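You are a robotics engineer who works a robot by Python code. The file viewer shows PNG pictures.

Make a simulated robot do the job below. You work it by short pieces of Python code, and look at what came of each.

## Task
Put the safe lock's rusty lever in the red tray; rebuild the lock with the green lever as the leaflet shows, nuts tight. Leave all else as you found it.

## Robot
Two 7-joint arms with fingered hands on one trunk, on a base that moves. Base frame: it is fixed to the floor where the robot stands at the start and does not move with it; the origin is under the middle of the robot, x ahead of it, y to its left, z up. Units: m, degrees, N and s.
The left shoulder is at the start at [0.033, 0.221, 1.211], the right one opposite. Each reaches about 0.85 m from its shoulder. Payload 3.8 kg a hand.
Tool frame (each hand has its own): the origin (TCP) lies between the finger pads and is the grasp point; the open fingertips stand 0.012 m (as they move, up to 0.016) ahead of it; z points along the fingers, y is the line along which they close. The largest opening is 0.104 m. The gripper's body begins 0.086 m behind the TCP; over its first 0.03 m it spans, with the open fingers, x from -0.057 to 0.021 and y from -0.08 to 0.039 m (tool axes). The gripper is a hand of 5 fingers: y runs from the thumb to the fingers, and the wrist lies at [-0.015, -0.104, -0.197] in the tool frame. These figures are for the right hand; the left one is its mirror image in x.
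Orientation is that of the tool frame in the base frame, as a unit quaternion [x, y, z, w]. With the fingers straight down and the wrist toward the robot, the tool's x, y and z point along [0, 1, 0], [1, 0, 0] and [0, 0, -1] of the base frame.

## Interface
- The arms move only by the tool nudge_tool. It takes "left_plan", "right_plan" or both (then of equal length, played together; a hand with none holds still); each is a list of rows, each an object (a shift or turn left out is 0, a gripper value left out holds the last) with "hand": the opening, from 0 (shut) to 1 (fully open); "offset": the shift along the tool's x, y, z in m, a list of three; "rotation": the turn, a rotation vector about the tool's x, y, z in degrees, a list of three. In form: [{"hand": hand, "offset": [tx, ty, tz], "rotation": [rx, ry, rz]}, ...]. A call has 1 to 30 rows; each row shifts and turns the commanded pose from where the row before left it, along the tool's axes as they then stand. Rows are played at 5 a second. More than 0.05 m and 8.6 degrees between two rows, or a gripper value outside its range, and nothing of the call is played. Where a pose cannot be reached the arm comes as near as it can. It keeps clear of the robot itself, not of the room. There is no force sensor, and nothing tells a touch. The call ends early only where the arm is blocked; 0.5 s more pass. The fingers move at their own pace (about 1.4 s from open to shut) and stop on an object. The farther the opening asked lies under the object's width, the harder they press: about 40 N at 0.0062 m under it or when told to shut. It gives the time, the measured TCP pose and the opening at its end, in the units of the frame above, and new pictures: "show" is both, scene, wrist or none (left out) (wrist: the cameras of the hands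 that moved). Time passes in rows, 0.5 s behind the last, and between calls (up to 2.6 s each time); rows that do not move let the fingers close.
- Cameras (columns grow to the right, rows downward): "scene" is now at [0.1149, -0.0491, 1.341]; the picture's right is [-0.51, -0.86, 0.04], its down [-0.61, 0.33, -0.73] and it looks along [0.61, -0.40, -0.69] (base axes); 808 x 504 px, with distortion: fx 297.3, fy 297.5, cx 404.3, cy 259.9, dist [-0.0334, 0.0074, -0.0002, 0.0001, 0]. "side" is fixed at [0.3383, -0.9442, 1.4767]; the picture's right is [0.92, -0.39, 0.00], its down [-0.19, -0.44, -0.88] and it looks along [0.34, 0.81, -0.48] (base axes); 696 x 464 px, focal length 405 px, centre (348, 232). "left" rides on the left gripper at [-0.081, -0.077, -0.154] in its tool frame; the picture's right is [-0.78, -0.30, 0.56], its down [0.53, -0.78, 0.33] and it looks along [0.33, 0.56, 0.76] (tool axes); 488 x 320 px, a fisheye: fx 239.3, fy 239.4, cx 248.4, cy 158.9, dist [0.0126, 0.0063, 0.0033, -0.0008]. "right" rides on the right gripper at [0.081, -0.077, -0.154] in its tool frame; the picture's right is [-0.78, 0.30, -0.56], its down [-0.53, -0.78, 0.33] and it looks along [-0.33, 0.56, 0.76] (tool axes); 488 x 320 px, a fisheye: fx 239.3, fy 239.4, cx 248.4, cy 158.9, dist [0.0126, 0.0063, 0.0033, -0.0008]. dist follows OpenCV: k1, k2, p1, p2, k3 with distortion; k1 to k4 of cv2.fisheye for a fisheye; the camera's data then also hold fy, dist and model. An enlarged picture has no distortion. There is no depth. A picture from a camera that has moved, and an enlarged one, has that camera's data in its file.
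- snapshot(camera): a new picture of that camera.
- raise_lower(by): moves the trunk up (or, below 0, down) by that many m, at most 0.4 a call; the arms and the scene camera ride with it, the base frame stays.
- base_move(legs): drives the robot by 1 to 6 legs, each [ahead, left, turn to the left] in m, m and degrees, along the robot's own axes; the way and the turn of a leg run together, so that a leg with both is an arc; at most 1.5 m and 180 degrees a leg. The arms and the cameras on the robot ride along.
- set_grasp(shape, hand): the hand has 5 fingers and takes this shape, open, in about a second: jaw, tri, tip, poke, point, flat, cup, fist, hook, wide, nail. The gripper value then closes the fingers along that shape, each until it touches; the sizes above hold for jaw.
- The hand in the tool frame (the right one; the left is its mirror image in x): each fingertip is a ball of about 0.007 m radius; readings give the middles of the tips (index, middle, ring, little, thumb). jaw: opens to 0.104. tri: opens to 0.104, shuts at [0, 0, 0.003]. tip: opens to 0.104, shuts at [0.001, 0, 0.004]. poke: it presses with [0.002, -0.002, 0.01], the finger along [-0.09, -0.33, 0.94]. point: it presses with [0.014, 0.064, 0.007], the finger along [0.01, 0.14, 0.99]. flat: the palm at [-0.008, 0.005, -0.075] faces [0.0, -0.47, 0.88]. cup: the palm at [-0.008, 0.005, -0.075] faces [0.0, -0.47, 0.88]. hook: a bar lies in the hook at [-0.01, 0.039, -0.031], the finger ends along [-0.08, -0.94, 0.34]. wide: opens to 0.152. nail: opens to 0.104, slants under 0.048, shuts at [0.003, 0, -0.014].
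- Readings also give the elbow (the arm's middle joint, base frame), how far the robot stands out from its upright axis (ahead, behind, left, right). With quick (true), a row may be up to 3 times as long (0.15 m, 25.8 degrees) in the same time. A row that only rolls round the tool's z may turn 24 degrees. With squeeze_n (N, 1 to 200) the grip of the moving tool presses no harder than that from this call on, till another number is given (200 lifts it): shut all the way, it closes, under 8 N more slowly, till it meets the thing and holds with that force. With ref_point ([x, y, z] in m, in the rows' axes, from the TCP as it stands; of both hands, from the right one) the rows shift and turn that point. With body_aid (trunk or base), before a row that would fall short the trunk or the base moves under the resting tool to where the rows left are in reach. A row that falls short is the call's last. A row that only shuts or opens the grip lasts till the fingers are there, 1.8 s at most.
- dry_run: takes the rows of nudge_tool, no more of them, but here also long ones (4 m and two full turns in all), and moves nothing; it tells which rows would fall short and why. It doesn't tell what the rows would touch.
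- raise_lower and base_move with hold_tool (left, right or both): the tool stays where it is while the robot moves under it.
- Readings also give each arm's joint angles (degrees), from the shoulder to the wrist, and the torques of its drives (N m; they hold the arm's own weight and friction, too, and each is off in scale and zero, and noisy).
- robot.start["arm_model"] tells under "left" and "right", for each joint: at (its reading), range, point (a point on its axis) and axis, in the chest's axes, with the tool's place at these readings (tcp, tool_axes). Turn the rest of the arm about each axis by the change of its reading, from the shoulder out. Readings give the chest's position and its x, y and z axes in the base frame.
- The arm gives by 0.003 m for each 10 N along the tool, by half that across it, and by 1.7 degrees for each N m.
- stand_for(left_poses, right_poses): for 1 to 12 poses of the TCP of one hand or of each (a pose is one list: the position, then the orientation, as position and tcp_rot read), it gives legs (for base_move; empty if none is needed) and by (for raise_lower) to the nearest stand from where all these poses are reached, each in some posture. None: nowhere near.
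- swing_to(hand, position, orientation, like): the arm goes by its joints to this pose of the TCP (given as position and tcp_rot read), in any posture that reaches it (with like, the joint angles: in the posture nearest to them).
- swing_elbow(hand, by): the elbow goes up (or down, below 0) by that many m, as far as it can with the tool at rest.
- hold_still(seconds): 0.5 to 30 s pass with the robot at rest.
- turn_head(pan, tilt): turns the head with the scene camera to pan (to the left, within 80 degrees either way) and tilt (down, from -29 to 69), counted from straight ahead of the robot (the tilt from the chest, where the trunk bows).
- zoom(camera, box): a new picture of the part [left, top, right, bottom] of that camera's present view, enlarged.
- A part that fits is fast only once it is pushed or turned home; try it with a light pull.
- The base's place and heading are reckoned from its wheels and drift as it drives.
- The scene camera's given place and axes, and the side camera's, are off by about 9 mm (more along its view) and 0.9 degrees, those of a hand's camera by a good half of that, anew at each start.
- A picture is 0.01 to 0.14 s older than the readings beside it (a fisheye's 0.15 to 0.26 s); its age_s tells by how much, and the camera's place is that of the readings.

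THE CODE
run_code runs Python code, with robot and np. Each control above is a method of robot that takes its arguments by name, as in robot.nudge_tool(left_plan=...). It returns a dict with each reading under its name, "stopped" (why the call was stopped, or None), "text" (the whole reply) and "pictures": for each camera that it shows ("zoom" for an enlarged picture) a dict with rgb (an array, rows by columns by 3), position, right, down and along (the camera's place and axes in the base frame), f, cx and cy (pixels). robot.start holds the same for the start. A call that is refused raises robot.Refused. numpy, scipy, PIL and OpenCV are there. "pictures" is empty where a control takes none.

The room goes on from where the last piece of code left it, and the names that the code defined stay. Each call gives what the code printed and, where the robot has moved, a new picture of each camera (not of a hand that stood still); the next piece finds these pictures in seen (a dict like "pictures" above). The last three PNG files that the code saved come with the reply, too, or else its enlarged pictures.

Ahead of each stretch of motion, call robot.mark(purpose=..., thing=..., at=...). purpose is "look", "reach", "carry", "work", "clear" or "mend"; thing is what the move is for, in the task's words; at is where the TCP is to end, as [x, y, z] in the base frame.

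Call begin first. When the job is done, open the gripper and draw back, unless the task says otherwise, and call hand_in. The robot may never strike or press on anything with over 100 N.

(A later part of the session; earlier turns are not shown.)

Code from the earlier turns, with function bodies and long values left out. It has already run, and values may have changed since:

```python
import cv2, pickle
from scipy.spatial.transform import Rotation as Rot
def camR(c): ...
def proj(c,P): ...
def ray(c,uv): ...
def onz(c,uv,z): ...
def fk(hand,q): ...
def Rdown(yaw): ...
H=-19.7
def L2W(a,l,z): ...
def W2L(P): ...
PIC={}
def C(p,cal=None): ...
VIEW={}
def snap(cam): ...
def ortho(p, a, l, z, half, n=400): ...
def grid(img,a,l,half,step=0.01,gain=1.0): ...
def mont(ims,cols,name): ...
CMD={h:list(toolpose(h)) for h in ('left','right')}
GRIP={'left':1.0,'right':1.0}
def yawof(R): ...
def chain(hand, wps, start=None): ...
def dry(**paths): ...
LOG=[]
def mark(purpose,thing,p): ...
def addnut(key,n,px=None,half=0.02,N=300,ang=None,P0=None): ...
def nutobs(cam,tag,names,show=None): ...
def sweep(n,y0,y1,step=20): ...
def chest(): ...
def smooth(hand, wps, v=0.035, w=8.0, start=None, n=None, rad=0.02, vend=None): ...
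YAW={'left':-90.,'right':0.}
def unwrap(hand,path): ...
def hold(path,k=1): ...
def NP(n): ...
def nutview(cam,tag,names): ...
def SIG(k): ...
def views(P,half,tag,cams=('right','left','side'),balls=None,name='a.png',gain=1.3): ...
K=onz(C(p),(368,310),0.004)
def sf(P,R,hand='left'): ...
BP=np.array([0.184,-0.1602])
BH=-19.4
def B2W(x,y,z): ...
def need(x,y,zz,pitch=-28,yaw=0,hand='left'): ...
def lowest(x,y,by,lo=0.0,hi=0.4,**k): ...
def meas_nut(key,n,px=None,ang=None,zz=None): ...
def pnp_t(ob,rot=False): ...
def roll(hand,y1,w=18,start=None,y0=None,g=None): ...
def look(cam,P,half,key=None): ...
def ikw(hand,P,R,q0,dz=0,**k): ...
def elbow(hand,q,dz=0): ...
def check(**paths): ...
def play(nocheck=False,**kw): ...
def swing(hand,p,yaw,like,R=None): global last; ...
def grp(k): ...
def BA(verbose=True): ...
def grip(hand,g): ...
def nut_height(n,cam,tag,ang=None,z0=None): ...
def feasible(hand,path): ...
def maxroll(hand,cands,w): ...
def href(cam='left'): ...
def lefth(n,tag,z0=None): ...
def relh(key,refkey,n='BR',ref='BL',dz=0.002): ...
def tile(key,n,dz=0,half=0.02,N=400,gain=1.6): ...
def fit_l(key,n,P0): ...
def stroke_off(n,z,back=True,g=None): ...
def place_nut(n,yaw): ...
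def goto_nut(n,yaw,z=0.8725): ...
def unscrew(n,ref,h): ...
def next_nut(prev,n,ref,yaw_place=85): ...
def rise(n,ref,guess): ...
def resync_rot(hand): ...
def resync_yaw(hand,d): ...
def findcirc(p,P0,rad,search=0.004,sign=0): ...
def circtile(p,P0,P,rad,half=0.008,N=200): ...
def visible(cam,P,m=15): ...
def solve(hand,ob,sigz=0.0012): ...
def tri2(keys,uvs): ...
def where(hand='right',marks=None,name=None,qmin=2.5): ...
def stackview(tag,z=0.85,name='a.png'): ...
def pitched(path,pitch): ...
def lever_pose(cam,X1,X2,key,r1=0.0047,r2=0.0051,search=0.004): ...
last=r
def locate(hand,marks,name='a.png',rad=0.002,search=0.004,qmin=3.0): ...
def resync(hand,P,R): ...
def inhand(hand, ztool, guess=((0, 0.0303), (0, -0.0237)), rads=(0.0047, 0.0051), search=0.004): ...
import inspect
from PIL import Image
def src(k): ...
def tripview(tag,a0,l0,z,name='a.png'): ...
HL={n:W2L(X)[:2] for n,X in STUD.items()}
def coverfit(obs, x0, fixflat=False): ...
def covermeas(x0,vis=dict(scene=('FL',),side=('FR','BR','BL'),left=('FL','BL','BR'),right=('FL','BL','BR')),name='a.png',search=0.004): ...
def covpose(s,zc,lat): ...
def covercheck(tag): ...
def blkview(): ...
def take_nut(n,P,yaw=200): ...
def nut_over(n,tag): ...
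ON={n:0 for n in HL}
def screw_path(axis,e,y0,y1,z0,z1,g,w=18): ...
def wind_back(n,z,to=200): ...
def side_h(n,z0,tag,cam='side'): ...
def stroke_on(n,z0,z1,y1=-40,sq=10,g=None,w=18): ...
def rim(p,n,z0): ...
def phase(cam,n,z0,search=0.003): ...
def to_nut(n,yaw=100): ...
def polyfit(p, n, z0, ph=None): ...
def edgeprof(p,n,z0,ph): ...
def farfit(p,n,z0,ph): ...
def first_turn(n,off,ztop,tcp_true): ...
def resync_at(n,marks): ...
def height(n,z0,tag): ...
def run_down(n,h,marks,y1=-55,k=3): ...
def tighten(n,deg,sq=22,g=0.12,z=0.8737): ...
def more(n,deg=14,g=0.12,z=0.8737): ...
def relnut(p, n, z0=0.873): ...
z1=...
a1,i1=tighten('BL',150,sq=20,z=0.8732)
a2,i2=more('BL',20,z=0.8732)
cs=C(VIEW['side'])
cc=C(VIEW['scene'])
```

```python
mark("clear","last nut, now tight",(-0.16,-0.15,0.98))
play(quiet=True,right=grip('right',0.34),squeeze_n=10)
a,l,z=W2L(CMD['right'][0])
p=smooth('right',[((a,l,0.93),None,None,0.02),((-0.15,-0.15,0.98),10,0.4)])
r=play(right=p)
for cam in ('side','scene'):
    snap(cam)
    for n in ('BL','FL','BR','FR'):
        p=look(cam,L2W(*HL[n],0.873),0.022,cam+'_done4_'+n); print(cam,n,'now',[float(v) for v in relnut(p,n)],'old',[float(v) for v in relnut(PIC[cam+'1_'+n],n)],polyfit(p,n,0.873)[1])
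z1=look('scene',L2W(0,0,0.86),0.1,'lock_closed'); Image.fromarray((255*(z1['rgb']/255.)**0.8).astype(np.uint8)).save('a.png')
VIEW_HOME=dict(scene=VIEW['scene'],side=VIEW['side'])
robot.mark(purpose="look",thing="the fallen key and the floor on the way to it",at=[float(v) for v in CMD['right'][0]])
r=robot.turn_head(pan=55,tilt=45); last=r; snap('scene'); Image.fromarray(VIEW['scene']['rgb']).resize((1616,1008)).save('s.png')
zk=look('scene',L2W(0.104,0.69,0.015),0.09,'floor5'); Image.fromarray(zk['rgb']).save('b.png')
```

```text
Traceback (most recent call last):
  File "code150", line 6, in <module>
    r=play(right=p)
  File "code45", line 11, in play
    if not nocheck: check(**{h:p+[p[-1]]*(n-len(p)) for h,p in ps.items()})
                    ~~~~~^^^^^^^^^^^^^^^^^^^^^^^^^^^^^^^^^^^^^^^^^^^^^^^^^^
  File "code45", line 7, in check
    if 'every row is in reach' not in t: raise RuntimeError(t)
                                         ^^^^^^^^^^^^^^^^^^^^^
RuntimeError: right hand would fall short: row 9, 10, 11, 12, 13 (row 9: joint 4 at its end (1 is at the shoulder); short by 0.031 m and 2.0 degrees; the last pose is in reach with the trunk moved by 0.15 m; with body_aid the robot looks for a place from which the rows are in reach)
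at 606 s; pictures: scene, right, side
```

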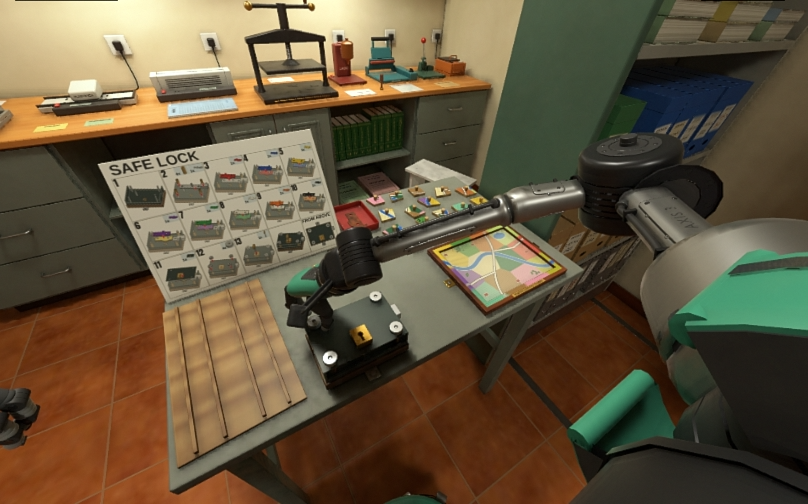

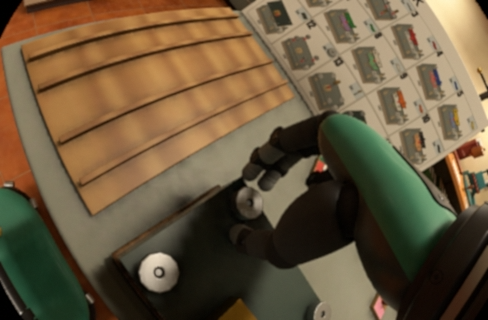

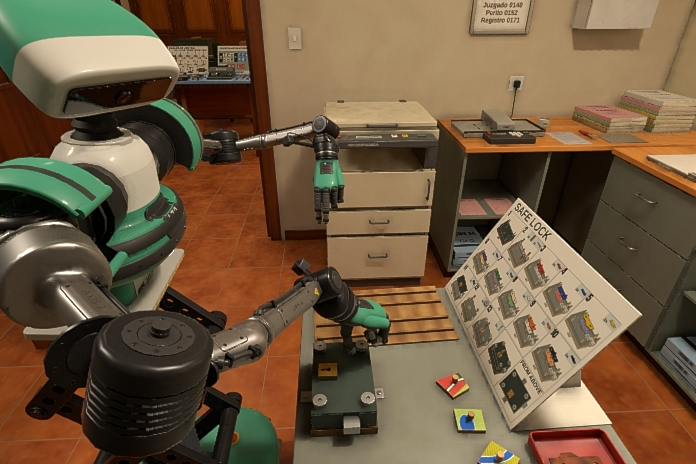

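```python
a,l,z=W2L(CMD['right'][0])
for tgt,yy in (((-0.08,-0.15,0.96),45),((-0.05,-0.15,0.96),45),((-0.02,-0.15,0.96),45)):
    p=smooth('right',[((a,l,0.925),None,None,0.02),(tgt,yy,0.4)])
    if feasible('right',p): break
mark("clear","last nut, now tight",tgt)
r=play(right=p)
for cam in ('side','scene'):
    snap(cam)
    for n in ('BL','FL','BR','FR'):
        p=look(cam,L2W(*HL[n],0.873),0.022,cam+'_done4_'+n); print(cam,n,'now',[float(v) for v in relnut(p,n)],'old',[float(v) for v in relnut(PIC[cam+'1_'+n],n)],polyfit(p,n,0.873)[1])
z1=look('scene',L2W(0,0,0.86),0.1,'lock_closed'); Image.fromarray((255*(z1['rgb']/255.)**0.8).astype(np.uint8)).save('a.png')
VIEW_HOME=dict(scene=VIEW['scene'],side=VIEW['side'])
robot.mark(purpose="look",thing="the fallen key and the floor on the way to it",at=[float(v) for v in CMD['right'][0]])
r=robot.turn_head(pan=55,tilt=45); last=r; snap('scene'); Image.fromarray(VIEW['scene']['rgb']).resize((1616,1008)).save('s.png')
zk=look('scene',L2W(0.104,0.69,0.015),0.09,'floor5'); Image.fromarray(zk['rgb']).save('b.png')
```

```text
right t 608.7 at [ -79.6 -149.1  959.4] yaw 45.0 err mm [ 0.4  0.9 -0.6] deg [ 0.12 -0.15 -0.03] w 0.0371 q [103.7, 107.0, -108.5, 133.9, 94.8, -49.6, -22.4]
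side BL now [2.53, 1.97, 872.79] old [2.64, 1.97, 872.93] 15.0
side FL now [2.47, 1.96, 872.73] old [2.74, 1.98, 873.03] 22.3
side BR now [2.44, 1.95, 872.83] old [2.49, 1.95, 872.89] 0.2
side FR now [3.32, 1.97, 873.43] old [2.57, 1.99, 872.94] 9.2
scene BL now [2.52, 2.0, 872.93] old [2.55, 2.01, 872.89] 14.9
scene FL now [2.65, 1.99, 873.04] old [2.64, 2.02, 873.05] 22.6
scene BR now [2.48, 1.96, 872.9] old [2.44, 1.96, 872.86] 29.0
scene FR now [2.52, 1.99, 872.81] old [2.55, 1.98, 872.71] 20.3
at 611 s; pictures: scene, right, side, a.png, s.png, b.png
```

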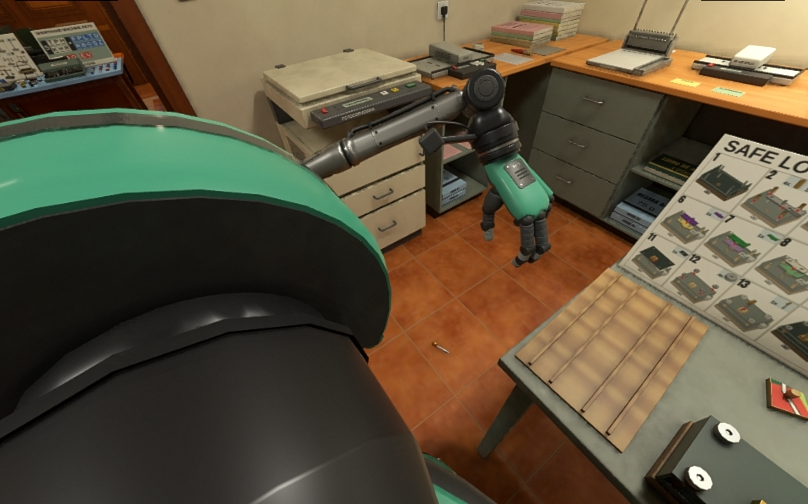

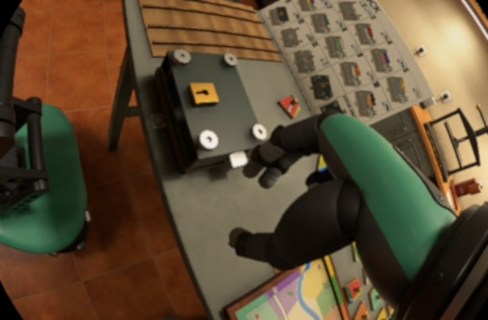

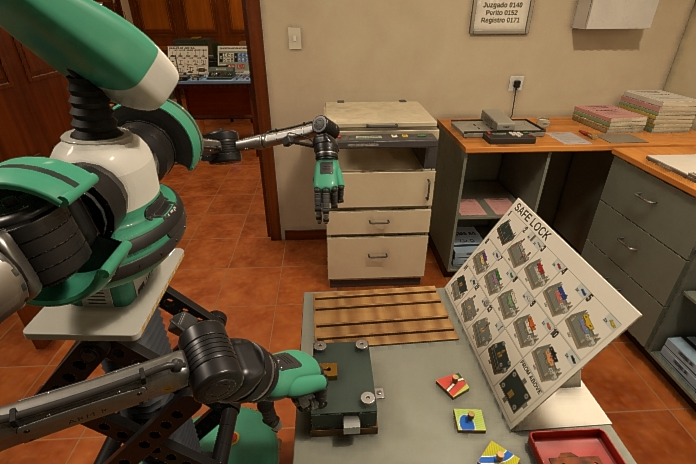

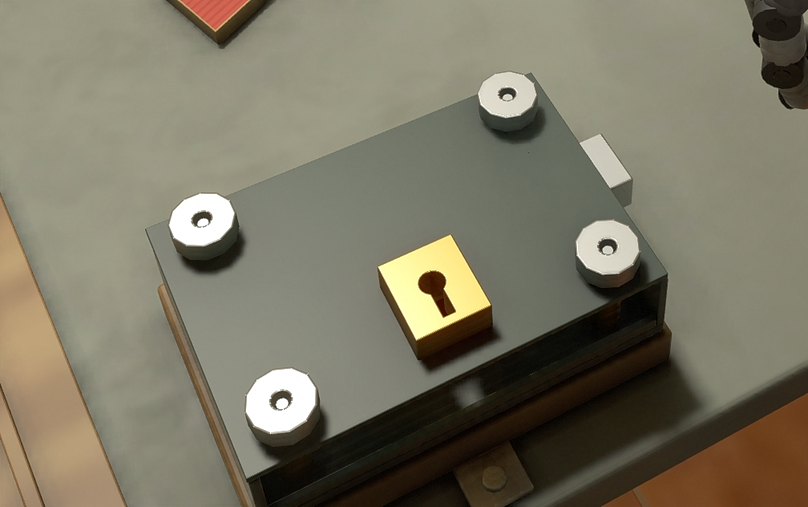

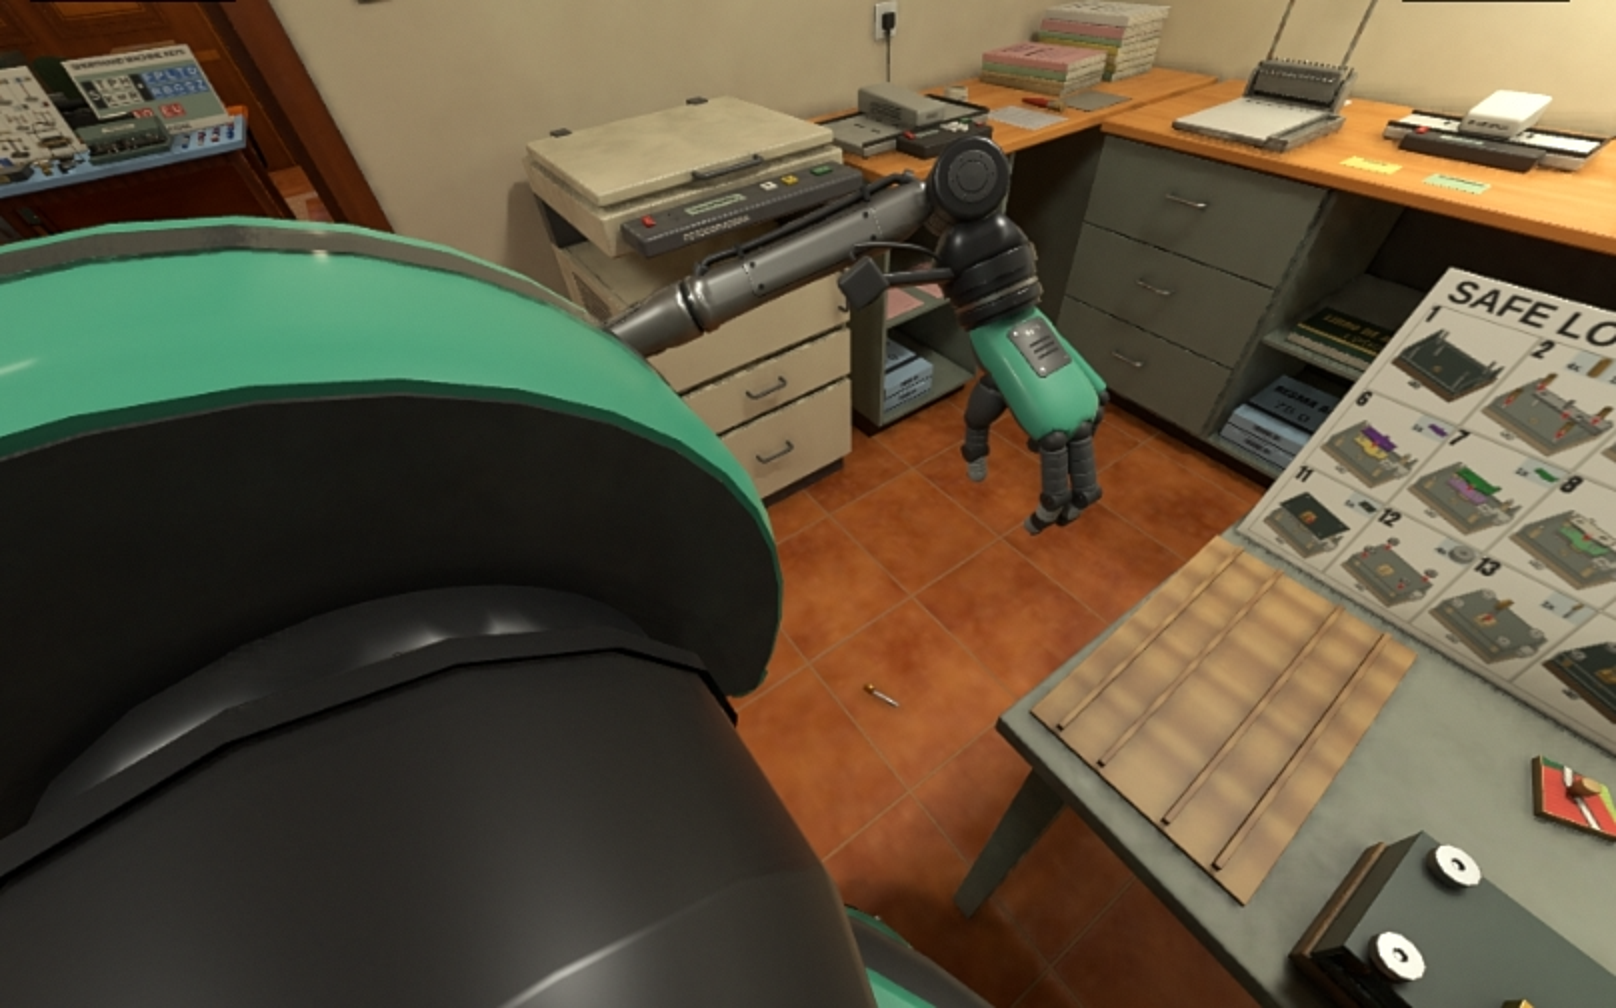

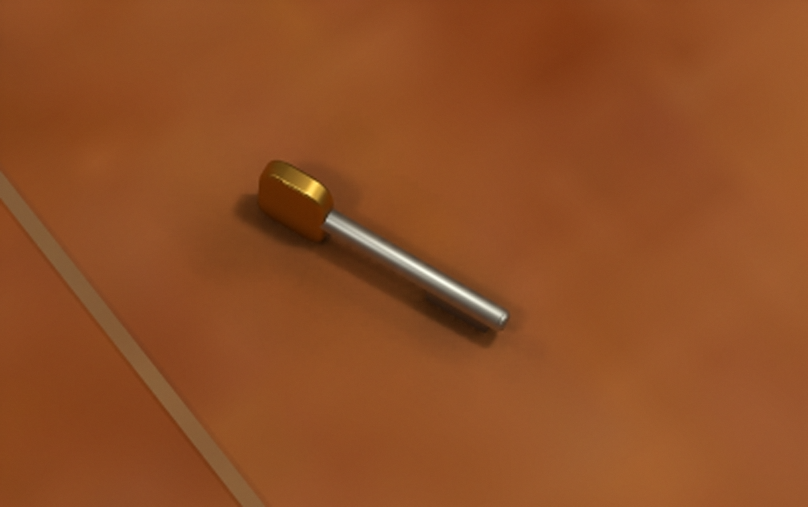

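```python
ps=dict(robot.start['pictures']['side']); ps['cam']='side'
def footprint(a,l,th,rad=(0.33,0.38,0.56,0.5)):
    t=np.radians(np.arange(0,360,10)); x=np.where(np.cos(t)>0,rad[0],rad[1])*np.cos(t); y=np.where(np.sin(t)>0,rad[2],rad[3])*np.sin(t); h=np.radians(th)
    return np.array([L2W(a+xx*np.cos(h)-yy*np.sin(h),l+xx*np.sin(h)+yy*np.cos(h),0) for xx,yy in zip(x,y)])
ims=[]
for p in (ps,VIEW_HOME['side']):
    im=cv2.resize(p['rgb'],(1044,696)).copy(); uv=proj(C(p),footprint(-0.25,0.741,60))*1.5
    cv2.polylines(im,[uv.astype(np.int32)],True,(0,255,255),1); ims.append(im)
mont(ims,1,'a.png')
p=PIC['floor5']; c=C(p)
print('bow top',np.round(W2L(onz(c,(297,178),0.031)),4),'tip',np.round(W2L(onz(c,(504,321),0.0155)),4),'neck',np.round(W2L(onz(c,(329,220),0.0155)),4))
print(last['text'][-600:])
```

```text
bow top [0.0875 0.7252 0.031 ] tip [0.1156 0.65   0.0155] neck [0.0917 0.7127 0.0155]
0088, 0.027, 0.0046], [-0.0084, 0.0272, 0.0035], [-0.0245, -0.0068, -0.0552], [-0.0353, -0.007, -0.0612], [0.0004, -0.0282, 0.0024]]
right_joint angles: [103.7, 106.8, -108.5, 133.9, 94.7, -49.7, -22.2]
right_joint torques: [2.34, -2.15, 6.25, 0.51, 0.32, 0.86, 0.16]
right_elbow: [-0.0032, -0.6357, 1.1906]
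trunk travel left (down, up): [-0.285, 0.171]
robot x, y, heading: [0.184, -0.1602, -19.4]
stands out: [0.457, 0.373, 0.56, 0.577]
chest position: [0.1783, -0.1585, 1.2129]
chest axes: [[0.9411, -0.3287, -0.0796], [0.3298, 0.9441, 0.0], [0.0751, -0.0263, 0.9968]]
head pan, tilt: [54.9, 45.0]
at 611 s; pictures: a.png
```

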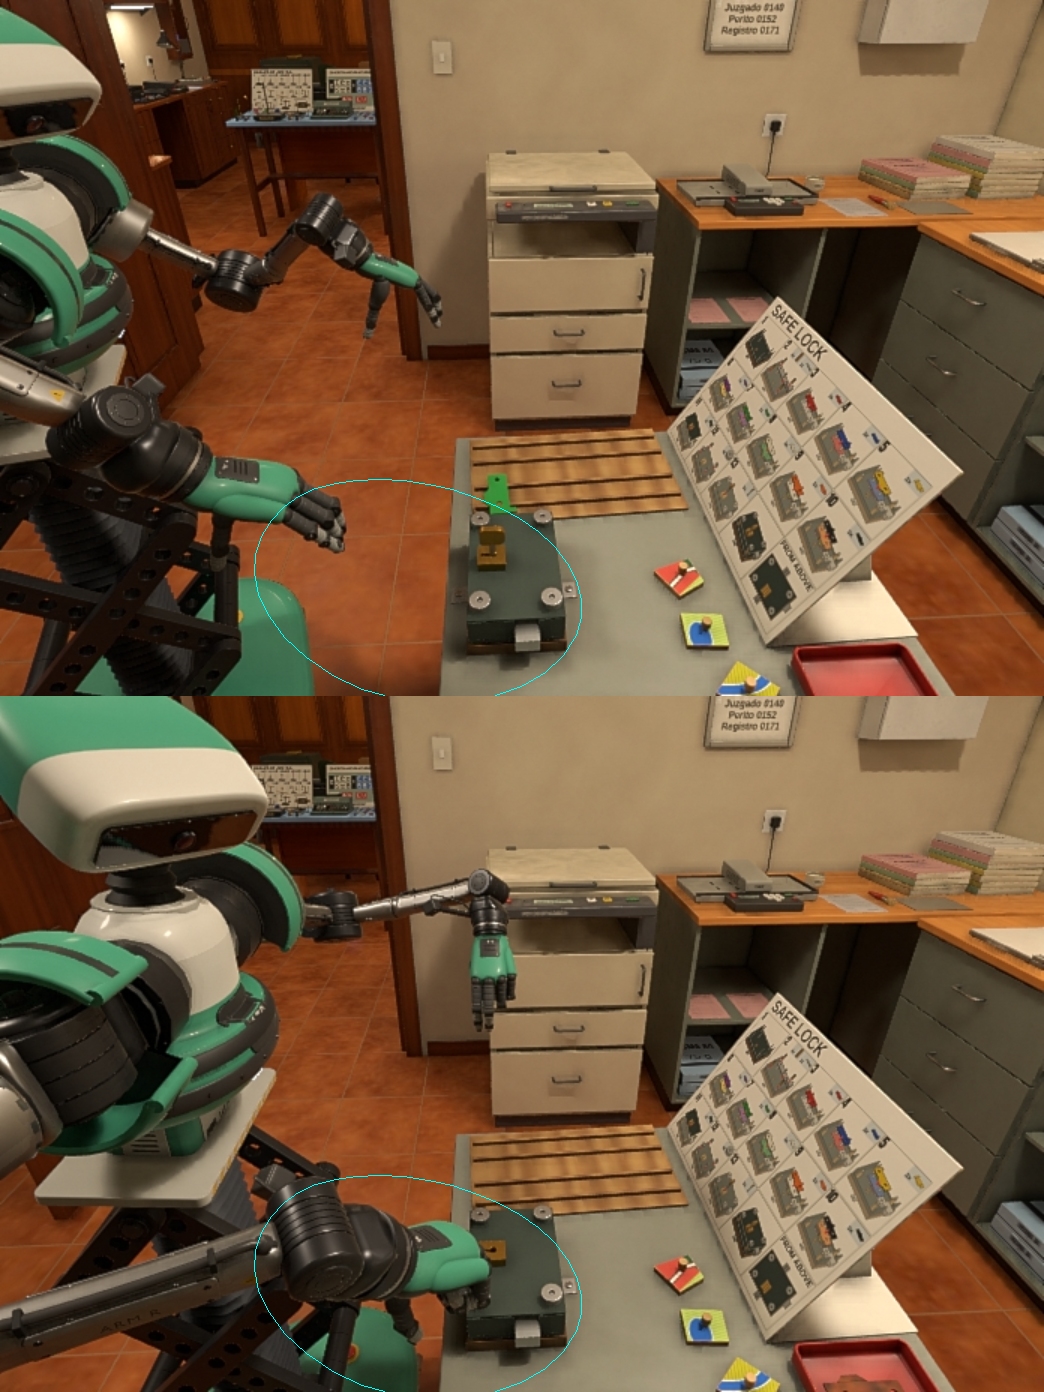

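```python
snap('right'); pr=VIEW['right']
def W2B(P):
    h=np.radians(BH); d=np.array(P)[:2]-BP; return np.array([d[0]*np.cos(h)+d[1]*np.sin(h),-d[0]*np.sin(h)+d[1]*np.cos(h),P[2]])
z=look('right',B2W(0.1,-0.05,0.1),0.4,'base1'); Image.fromarray((255*(z['rgb']/255.)**0.7).astype(np.uint8)).resize((800,800*z['rgb'].shape[0]//z['rgb'].shape[1])).save('a.png')
a0,l0,_=W2L(B2W(0.1,0,0))
ims=[]
for zz in (0.0,0.15):
    ims.append(grid(ortho(pr,a0,l0,zz,0.35,700),a0,l0,0.35,0.05,gain=1.5))
mont(ims,2,'b.png'); print(a0,l0)
snap('left'); Image.fromarray(VIEW['left']['rgb']).resize((976,640)).save('c.png')
```

```text
-0.3243496358152101 0.14672966216836128
at 611 s; pictures: a.png, b.png, c.png
```

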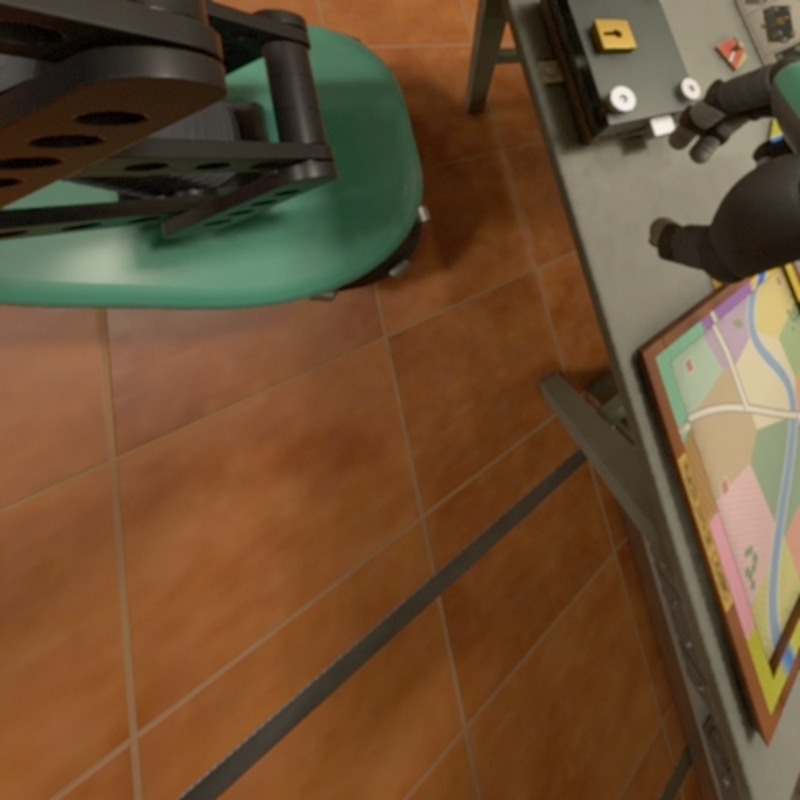

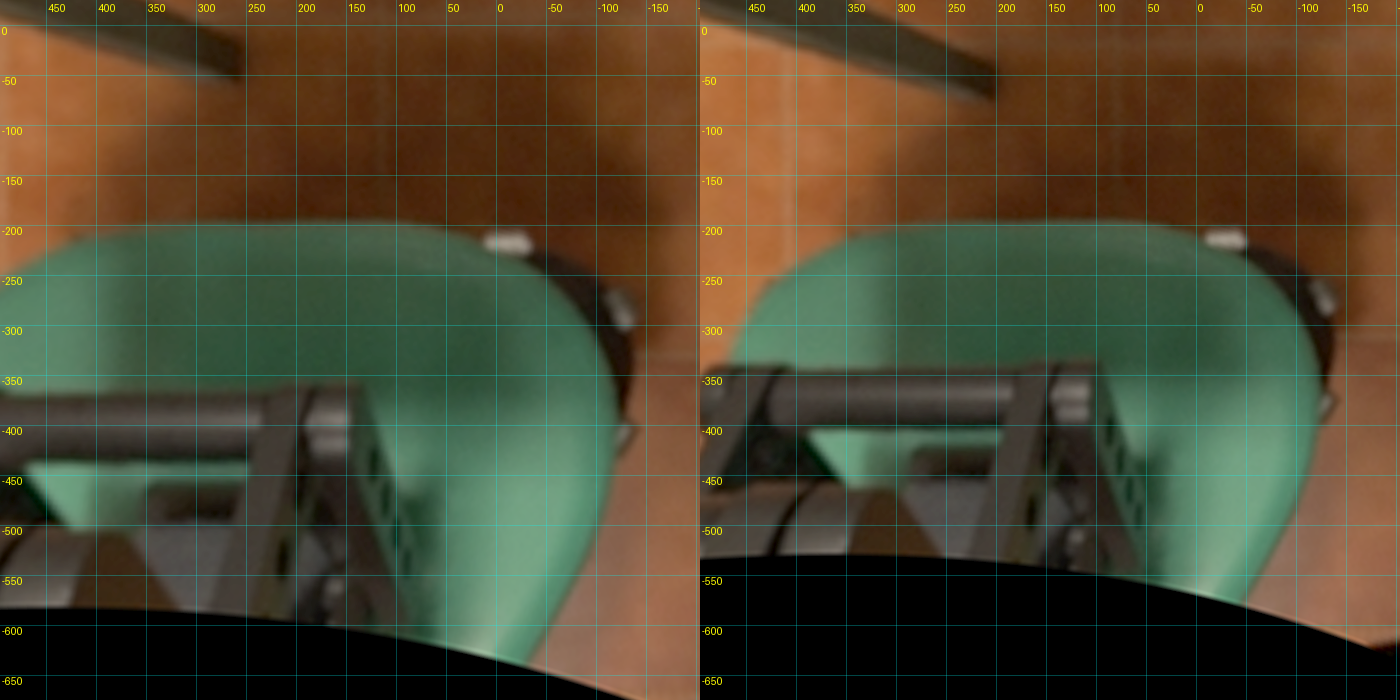

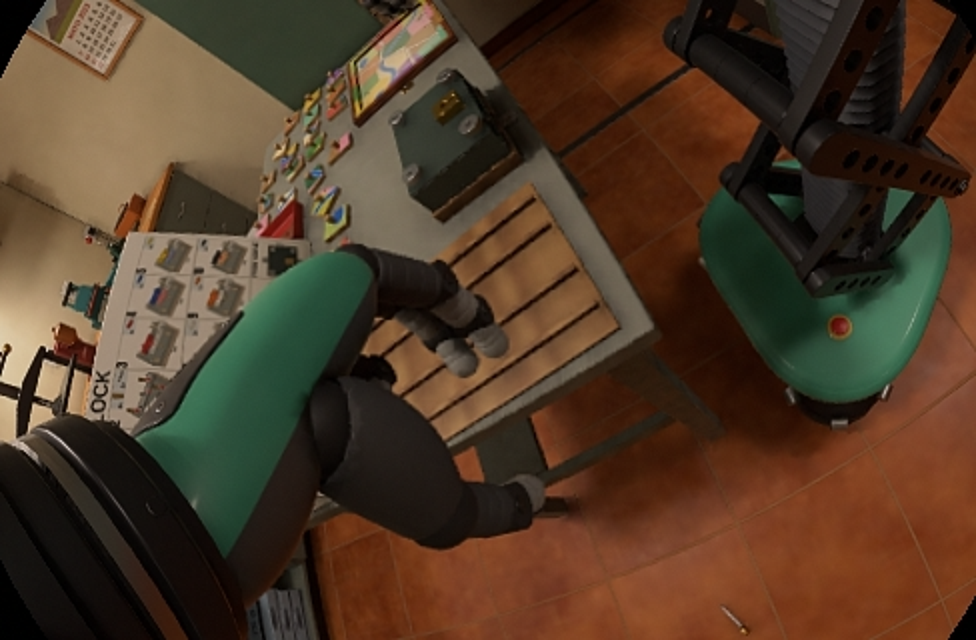

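```python
def rebase(r):
    # after a move of base or trunk: take over the measured poses
    global last,BP,BH
    last=r; LOG.append(r['text']); x,y,h=r['robot x, y, heading']; BP=np.array([x,y]); BH=h
    for hd in ('left','right'):
        CMD[hd]=[np.array(r[hd+'_position']),Rot.from_quat(r[hd+'_tcp_rot']).as_matrix()]; YAW[hd]+=(yawof(CMD[hd][1])-YAW[hd]+180)%360-180
    print('t',r['time'],'robot',np.round(W2L([x,y,0])[:2],3),'heading',round(h-H,1),'stopped',r['stopped'],'trunk',r['trunk travel left (down, up)'])
    for hd in ('left','right'): print('  ',hd,np.round(W2B(CMD[hd][0]),3),r[hd+'_joint angles'],'elbow',np.round(W2B(r[hd+'_elbow']),3))
KB=L2W(0.0885,0.7265,0.0155); KT=L2W(0.1165,0.651,0.0155)
robot.mark(purpose="mend",thing="the key that fell to the floor",at=[float(KB[0]),float(KB[1]),0.06])
r=robot.base_move(legs=[[0,0.40,0],[0.17,0.27,8]]); rebase(r)
print('key',W2B(KB),W2B(KT))
snap('scene'); snap('right'); snap('left')
```

```text
t 615.7 robot [-0.286  0.825] heading 9.2 stopped None trunk [-0.284, 0.172]
   left [0.39  0.272 0.989] [27.2, 65.9, -14.5, 109.9, 104.7, -88.8, -60.3] elbow [0.105 0.484 1.106]
   right [ 0.345 -0.298  0.96 ] [103.7, 106.9, -108.5, 133.8, 94.7, -49.7, -22.3] elbow [-0.021 -0.511  1.19 ]
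key [ 0.3536 -0.1577  0.0155] [ 0.3691 -0.2367  0.0155]
at 616 s; pictures: scene, right, left, side
```

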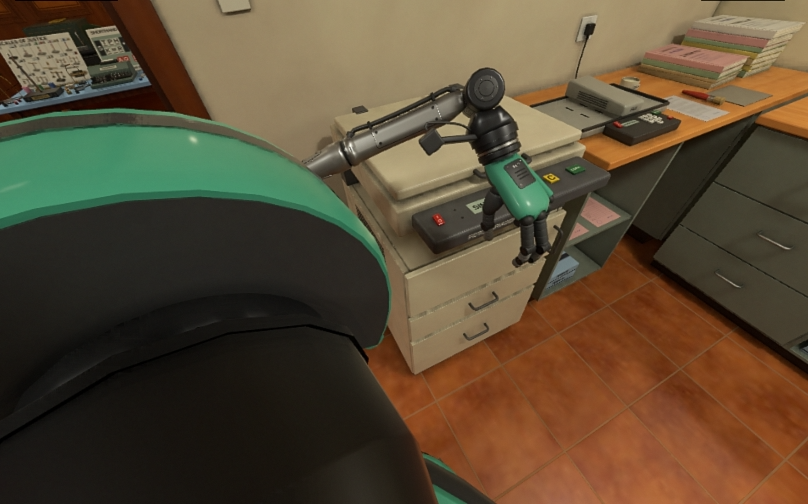

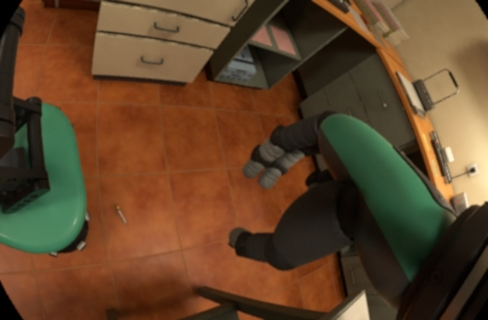

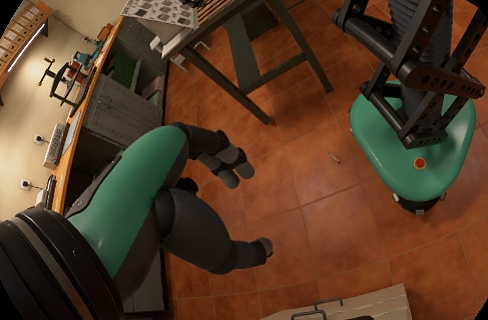

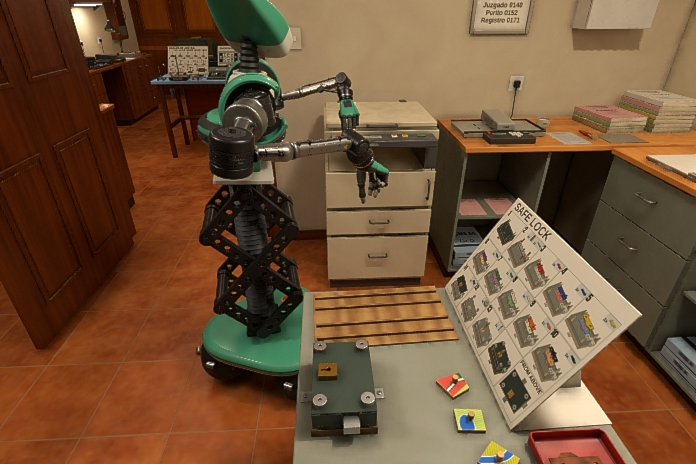

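```python
def Rb(yaw,pitch=0,roll=0): return Rdown(BH+yaw)@Rot.from_euler('xy',[-pitch,roll],degrees=True).as_matrix()
cp,cR=chest(); print(W2B(cp))
qn=np.array(last['right_joint angles'])
Pt=B2W(0.37,-0.20,0.56); Rt=Rb(-79,-45)
sols=[]
for q0 in ([10,10,0,50,0,-30,0],[10,15,-20,50,20,-30,0],[10,10,0,50,90,-30,-90],[10,10,0,50,-90,30,90],[10,10,0,50,0,30,0],[20,20,-40,60,60,-30,0]):
    q,e=ikw('right',Pt,Rt,q0); p_,R_,pts,_=fk('right',q); print(np.round(q),round(e,4),'elbow',np.round(W2B(cp+cR@pts[3]),3)); sols.append(q)
for s in np.linspace(0,1,9):
    p_,R_,pts,_=fk('right',qn+(sols[0]-qn)*s); print(round(s,2),'tcp',np.round(W2L(cp+cR@p_),2),'wrist',np.round(W2L(cp+cR@pts[5]),2),'elbow',np.round(W2L(cp+cR@pts[3]),2))
```

```text
[-0.0063 -0.0019  1.2127]
[ 11. -13.  28.  66.  -9. -71.  55.] 0.0 elbow [ 0.093 -0.171  0.927]
[  7.  -1.  10.  66.   6. -72.  67.] 0.0 elbow [ 0.076 -0.222  0.92 ]
[ 15. -18.  38.  66. -16. -70.  50.] 0.0001 elbow [ 0.106 -0.15   0.935]
[  16.  -19.   72.   51. -160.   42.  168.] 0.1779 elbow [ 0.102 -0.154  0.933]
[ 14. -17.  36.  66. -15. -71.  51.] 0.0 elbow [ 0.104 -0.152  0.934]
[  8.  17. -16.  66.  27. -67.  84.] 0.0 elbow [ 0.08  -0.299  0.93 ]
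0.0 tcp [0.1  0.59 0.96] wrist [0.05 0.49 1.16] elbow [-0.22  0.32  1.19]
0.12 tcp [0.19 0.58 0.99] wrist [0.11 0.53 1.19] elbow [-0.15  0.33  1.21]
0.25 tcp [0.27 0.63 1.02] wrist [0.16 0.58 1.21] elbow [-0.08  0.35  1.2 ]
0.38 tcp [0.33 0.68 1.06] wrist [0.19 0.63 1.23] elbow [-0.03  0.39  1.16]
0.5 tcp [0.38 0.72 1.07] wrist [0.23 0.65 1.22] elbow [-0.    0.44  1.1 ]
0.62 tcp [0.41 0.71 1.03] wrist [0.26 0.64 1.17] elbow [-0.01  0.5   1.04]
0.75 tcp [0.4  0.68 0.91] wrist [0.27 0.62 1.08] elbow [-0.04  0.56  0.98]
0.88 tcp [0.31 0.66 0.73] wrist [0.23 0.61 0.93] elbow [-0.1   0.61  0.94]
1.0 tcp [0.11 0.69 0.56] wrist [0.12 0.62 0.77] elbow [-0.17  0.67  0.93]
at 616 s; pictures: none, as the robot has not moved
```

```python
robot.mark(purpose="mend",thing="the key that fell to the floor",at=[float(KB[0]),float(KB[1]),0.06])
r=robot.swing_to(hand='right',position=[float(v) for v in Pt],orientation=[float(v) for v in Rot.from_matrix(Rt).as_quat()],like=[float(v) for v in sols[5]]); rebase(r)
r=robot.raise_lower(by=-0.284); rebase(r); print(r['text'])
r=robot.turn_head(pan=-25,tilt=55); last=r
```

```text
t 619.2 robot [-0.286  0.825] heading 9.2 stopped None trunk [-0.284, 0.172]
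   left [0.391 0.27  0.989] [27.2, 65.9, -14.5, 109.9, 104.7, -88.8, -60.3] elbow [0.106 0.484 1.106]
   right [ 0.371 -0.2    0.561] [8.3, 17.4, -17.1, 66.6, 28.0, -66.7, 84.5] elbow [ 0.081 -0.301  0.932]
t 622.5 robot [-0.286  0.823] heading 9.4 stopped the arm was blocked; the commanded pose is now the measured one trunk [-0.076, 0.381]
   left [0.397 0.273 0.775] [12.2, 66.1, 20.8, 126.5, 107.4, -91.9, -55.8] elbow [0.121 0.492 0.862]
   right [ 0.363 -0.199  0.338] [6.0, 13.3, -5.2, 87.5, 20.4, -72.7, 81.3] elbow [ 0.065 -0.285  0.686]
time: 622.5
left_position: [0.9793, 0.6298, 0.7751]
left_tcp_rot: [0.996, -0.084, 0.008, -0.005]
left_gripper_width: 0.0516
left_shape: tri
left_fingertips: [[-0.0087, 0.0327, 0.0041], [0.0084, 0.0329, 0.004], [0.0251, -0.007, -0.0554], [0.0358, -0.0075, -0.0619], [0.0, -0.0334, 0.0029]]
left_joint angles: [12.2, 66.1, 20.8, 126.5, 107.4, -91.9, -55.8]
left_joint torques: [4.62, 6.98, 7.25, 1.44, 0.75, 0.4, -0.08]
left_elbow: [0.7461, 0.8936, 0.8621]
right_position: [0.8635, 0.1709, 0.3381]
right_tcp_rot: [0.923, 0.004, -0.009, -0.384]
right_gripper_width: 0.0375
right_shape: tri
right_fingertips: [[0.0088, 0.027, 0.0046], [-0.0084, 0.0272, 0.0035], [-0.0245, -0.0068, -0.0552], [-0.0353, -0.007, -0.0612], [0.0004, -0.0282, 0.0024]]
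right_joint angles: [6.0, 13.3, -5.2, 87.5, 20.4, -72.7, 81.3]
right_joint torques: [1.42, 2.98, 1.59, 4.15, 0.1, -0.02, 0.16]
right_elbow: [0.5547, 0.1386, 0.6865]
trunk travel left (down, up): [-0.076, 0.381]
robot x, y, heading: [0.5408, 0.4307, -10.1]
stands out: [0.461, 0.344, 0.568, 0.344]
chest position: [0.6144, 0.4166, 0.9835]
chest axes: [[0.9156, -0.1624, -0.3677], [0.1748, 0.9846, 0.0005], [0.362, -0.0648, 0.9299]]
head pan, tilt: [54.9, 45.0]
stopped: the arm was blocked; the commanded pose is now the measured one
at 624 s; pictures: scene, right, left, side
```

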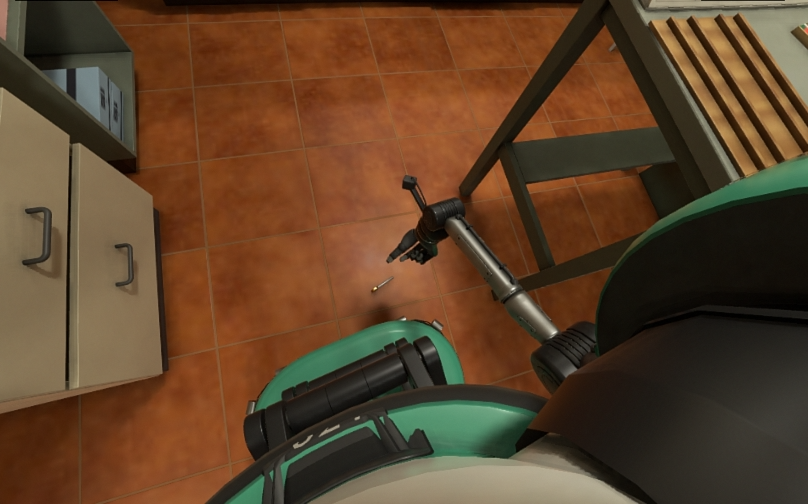

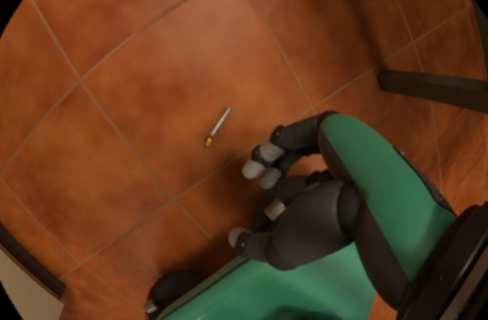

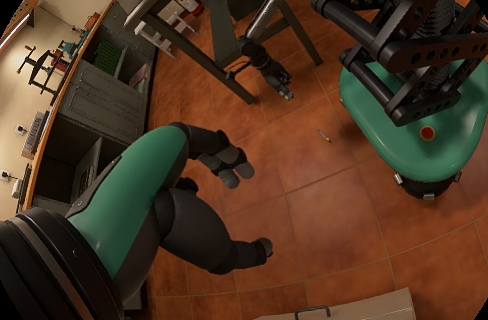

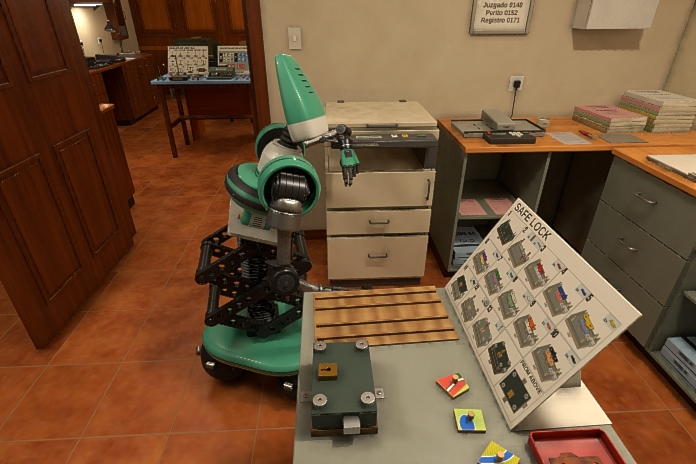

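```python
VIEW_616=dict(seen); snap('side'); snap('left'); snap('scene')
cp,cR=chest(); p_,R_,pts,_=fk('left',last['left_joint angles'])
print('left joints lock',[np.round(W2L(cp+cR@x),3).tolist() for x in pts[3:]],np.round(W2L(cp+cR@p_),3))
z=robot.zoom(camera='side',box=[290,90,450,200])['pictures']['zoom']; Image.fromarray(z['rgb']).save('a.png')
z=robot.zoom(camera='side',box=[170,170,370,400])['pictures']['zoom']; Image.fromarray(z['rgb']).save('b.png')
z=robot.zoom(camera='left',box=[200,220,488,320])['pictures']['zoom']; Image.fromarray(z['rgb']).save('c.png')
print([k for k in seen], seen['scene'].get('position'))
```

```text
left joints lock [[-0.245, 1.328, 0.859], [-0.141, 1.324, 0.891], [0.056, 1.26, 0.974], [0.062, 1.228, 0.93]] [0.062 1.158 0.775]
['scene', 'right', 'left', 'side'] [0.743  0.3598 1.0523]
at 624 s; pictures: a.png, b.png, c.png
```

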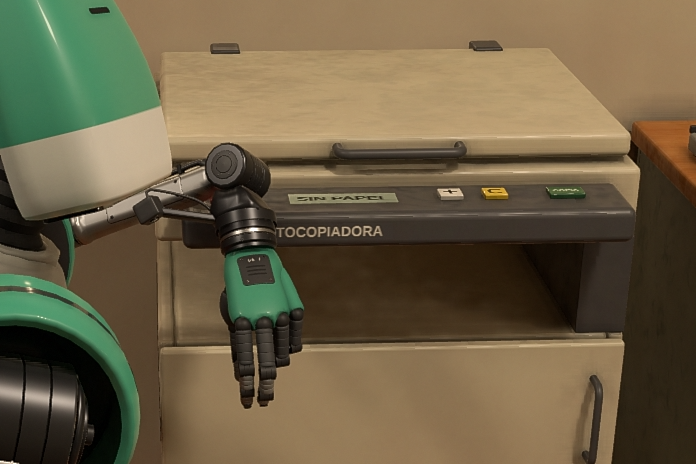

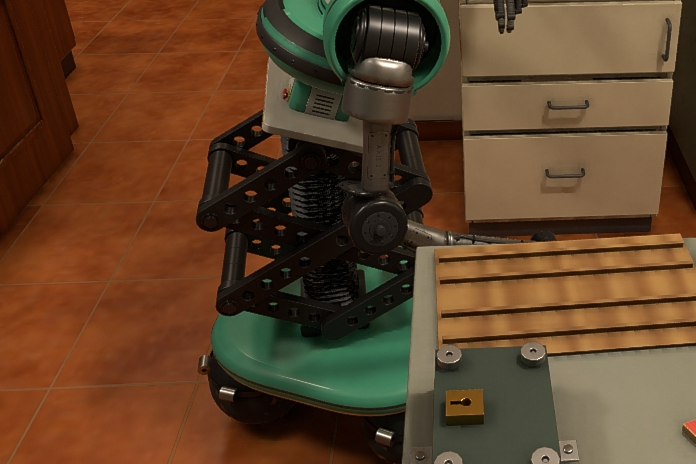

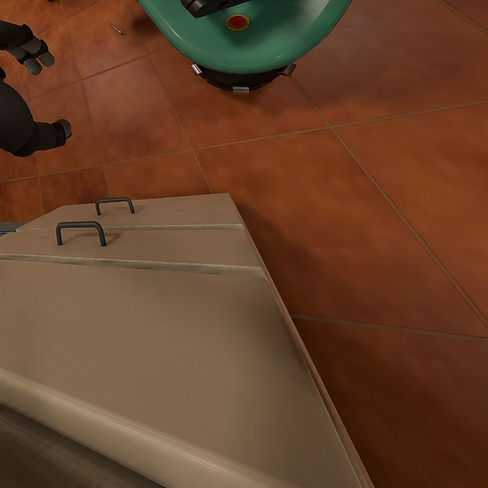

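```python
def headR(cRm,pan,tilt): return cRm@Rot.from_euler('ZY',[pan,tilt],degrees=True).as_matrix()
v=VIEW['scene']; cp,cR=chest(); pn,tl=last['head pan, tilt']; print(pn,tl)
R0h=headR(cR,pn,tl).T@camR(v).T
def logval(t,key):
    d=dict(x.split(': ',1) for x in t.split('\n') if ': ' in x); return eval(d[key])
c611=np.array([[0.9411,-0.3287,-0.0796],[0.3298,0.9441,0.0],[0.0751,-0.0263,0.9968]]).T
Rc=headR(c611,54.9,45.0)@R0h
v611=dict(v); v611['position']=PIC['floor5']['position']; v611['right'],v611['down'],v611['along']=Rc.T
print('check key',proj(C(v611),KB)[0],'seen at about (435,345)')
ps=dict(robot.start['pictures']['side']); ps['cam']='side'
Image.fromarray(ps['rgb'][95:175,315:445]).resize((1040,640),Image.BICUBIC).save('a.png')
im=np.array(Image.open('s.png')); Image.fromarray(im[90:330,520:900]).resize((1140,720),Image.BICUBIC).save('b.png')
```

```text
-25.0 55.1
check key [434.2387 343.766 ] seen at about (435,345)
at 624 s; pictures: a.png, b.png
```

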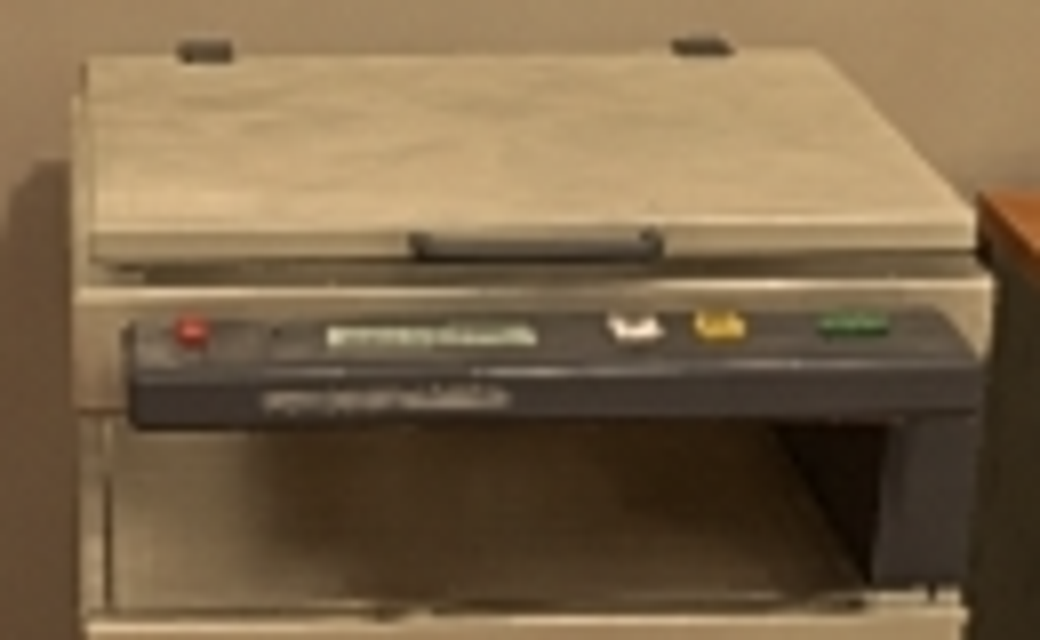

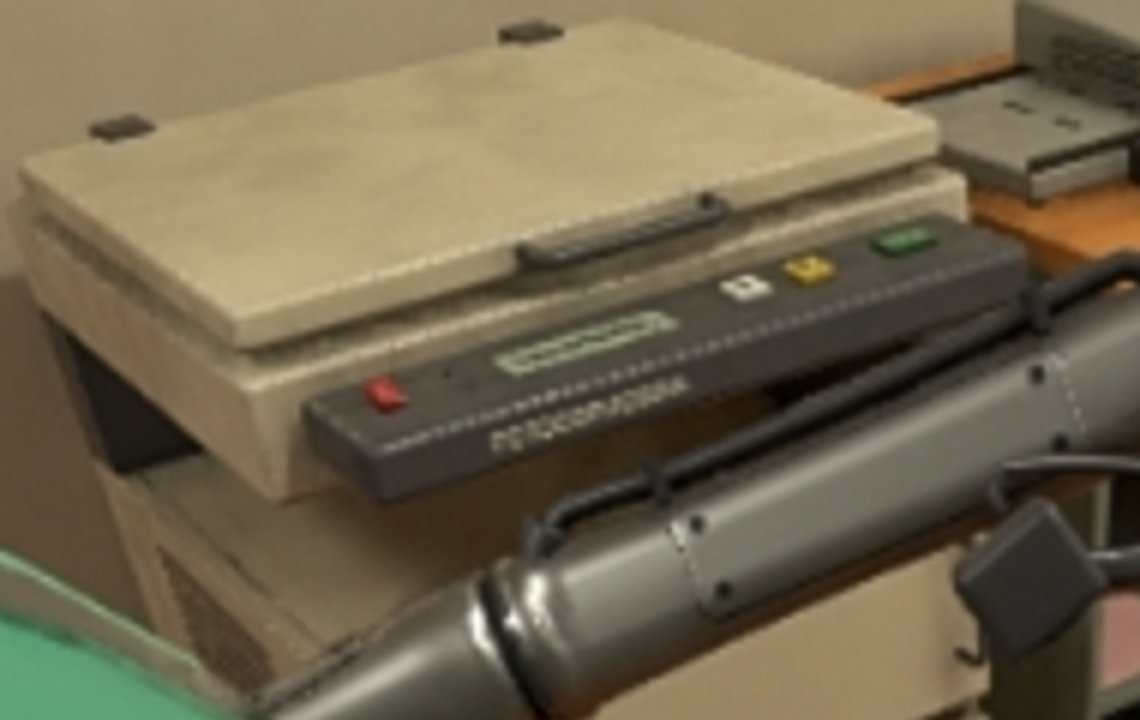

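```python
def tri_(obs):
    A=np.zeros((3,3)); b=np.zeros(3)
    for c,uv in obs:
        d=ray(c,uv); d=d/np.linalg.norm(d); M_=np.eye(3)-np.outer(d,d); A+=M_; b+=M_@c['position']
    X=np.linalg.solve(A,b); return X,[round(float(np.linalg.norm(proj(c,X)[0]-uv)),1) for c,uv in obs]
sd=lambda x,y:(315+x/8-0.5,95+y/8-0.5); sc=lambda x,y:((520+x/3)/2-0.5,(90+y/3)/2-0.5)
cs=C(ps); c1=C(v611)
for nm,a,b in (('panel front left top',sd(135,380),sc(378,452)),('panel back left top',sd(128,322),sc(303,400)),('panel front right top',sd(978,365),sc(1025,250)),('switch',sd(191,330),sc(385,393)),('body front left top',sd(76,292),sc(250,388))):
    X,e=tri_([(cs,a),(c1,b)]); print(nm,np.round(W2L(X),3),e)
# where is the left wrist really? side camera and odometry
uvw=(290+222*160/696,90+160*160/696-0); print('wrist by odometry projects to',proj(cs,cp+cR@pts[5])[0],'seen',(290+236*160/696,90+170*160/696))
print('left tips',proj(cs,np.array(last['left_position']))[0],'seen',(290+252*160/696,90+395*160/696))
```

```text
panel front left top [0.003 1.257 0.926] [0.4, 0.5]
panel back left top [0.001 1.365 0.928] [0.2, 0.2]
panel front right top [0.487 1.268 0.923] [0.1, 0.1]
switch [0.037 1.316 0.936] [0.1, 0.1]
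body front left top [-0.029  1.361  0.946] [0.1, 0.2]
wrist by odometry projects to [342.9367 130.7933] seen (344.2528735632184, 129.08045977011494)
left tips [345.4651 181.134 ] seen (347.9310344827586, 180.80459770114942)
at 624 s; pictures: none, as the robot has not moved
```

```python
a,l,z=W2L(CMD['left'][0]); R_=CMD['left'][1]
mark("mend","left arm, off the copier's panel",(0.06,0.97,0.66))
p=chain('left',[dict(p=(a,l-0.03,z+0.025),n=3),dict(p=(a,l-0.13,z+0.02),v=0.035),dict(p=(0.06,0.97,0.66),v=0.035)])
print(len(p)); r=play(left=p)
print(r['left_joint angles'],np.round(W2L(r['left_elbow']),3))
snap('side'); z=robot.zoom(camera='side',box=[315,95,445,175])['pictures']['zoom']; Image.fromarray(z['rgb']).save('a.png')
z=robot.zoom(camera='side',box=[325,128,355,150])['pictures']['zoom']; Image.fromarray(z['rgb']).save('b.png')
im=[cv2.resize(p_['rgb'][120:155,320:445],(1250,350),interpolation=cv2.INTER_CUBIC) for p_ in (ps,VIEW['side'])]; mont(im,1,'c.png')
```

```text
13
left t 628.0 at [ 60.4 970.6 660.3] yaw -80.2 err mm [0.4 0.6 0.3] deg [-0.25  0.33 -0.06] w 0.0516 q [37.7, 56.4, -36.6, 136.0, 74.7, -70.4, -33.4]
[37.7, 56.4, -36.6, 136.0, 74.7, -70.4, -33.4] [-0.18   1.304  0.805]
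at 628 s; pictures: scene, left, side, a.png, b.png, c.png
```

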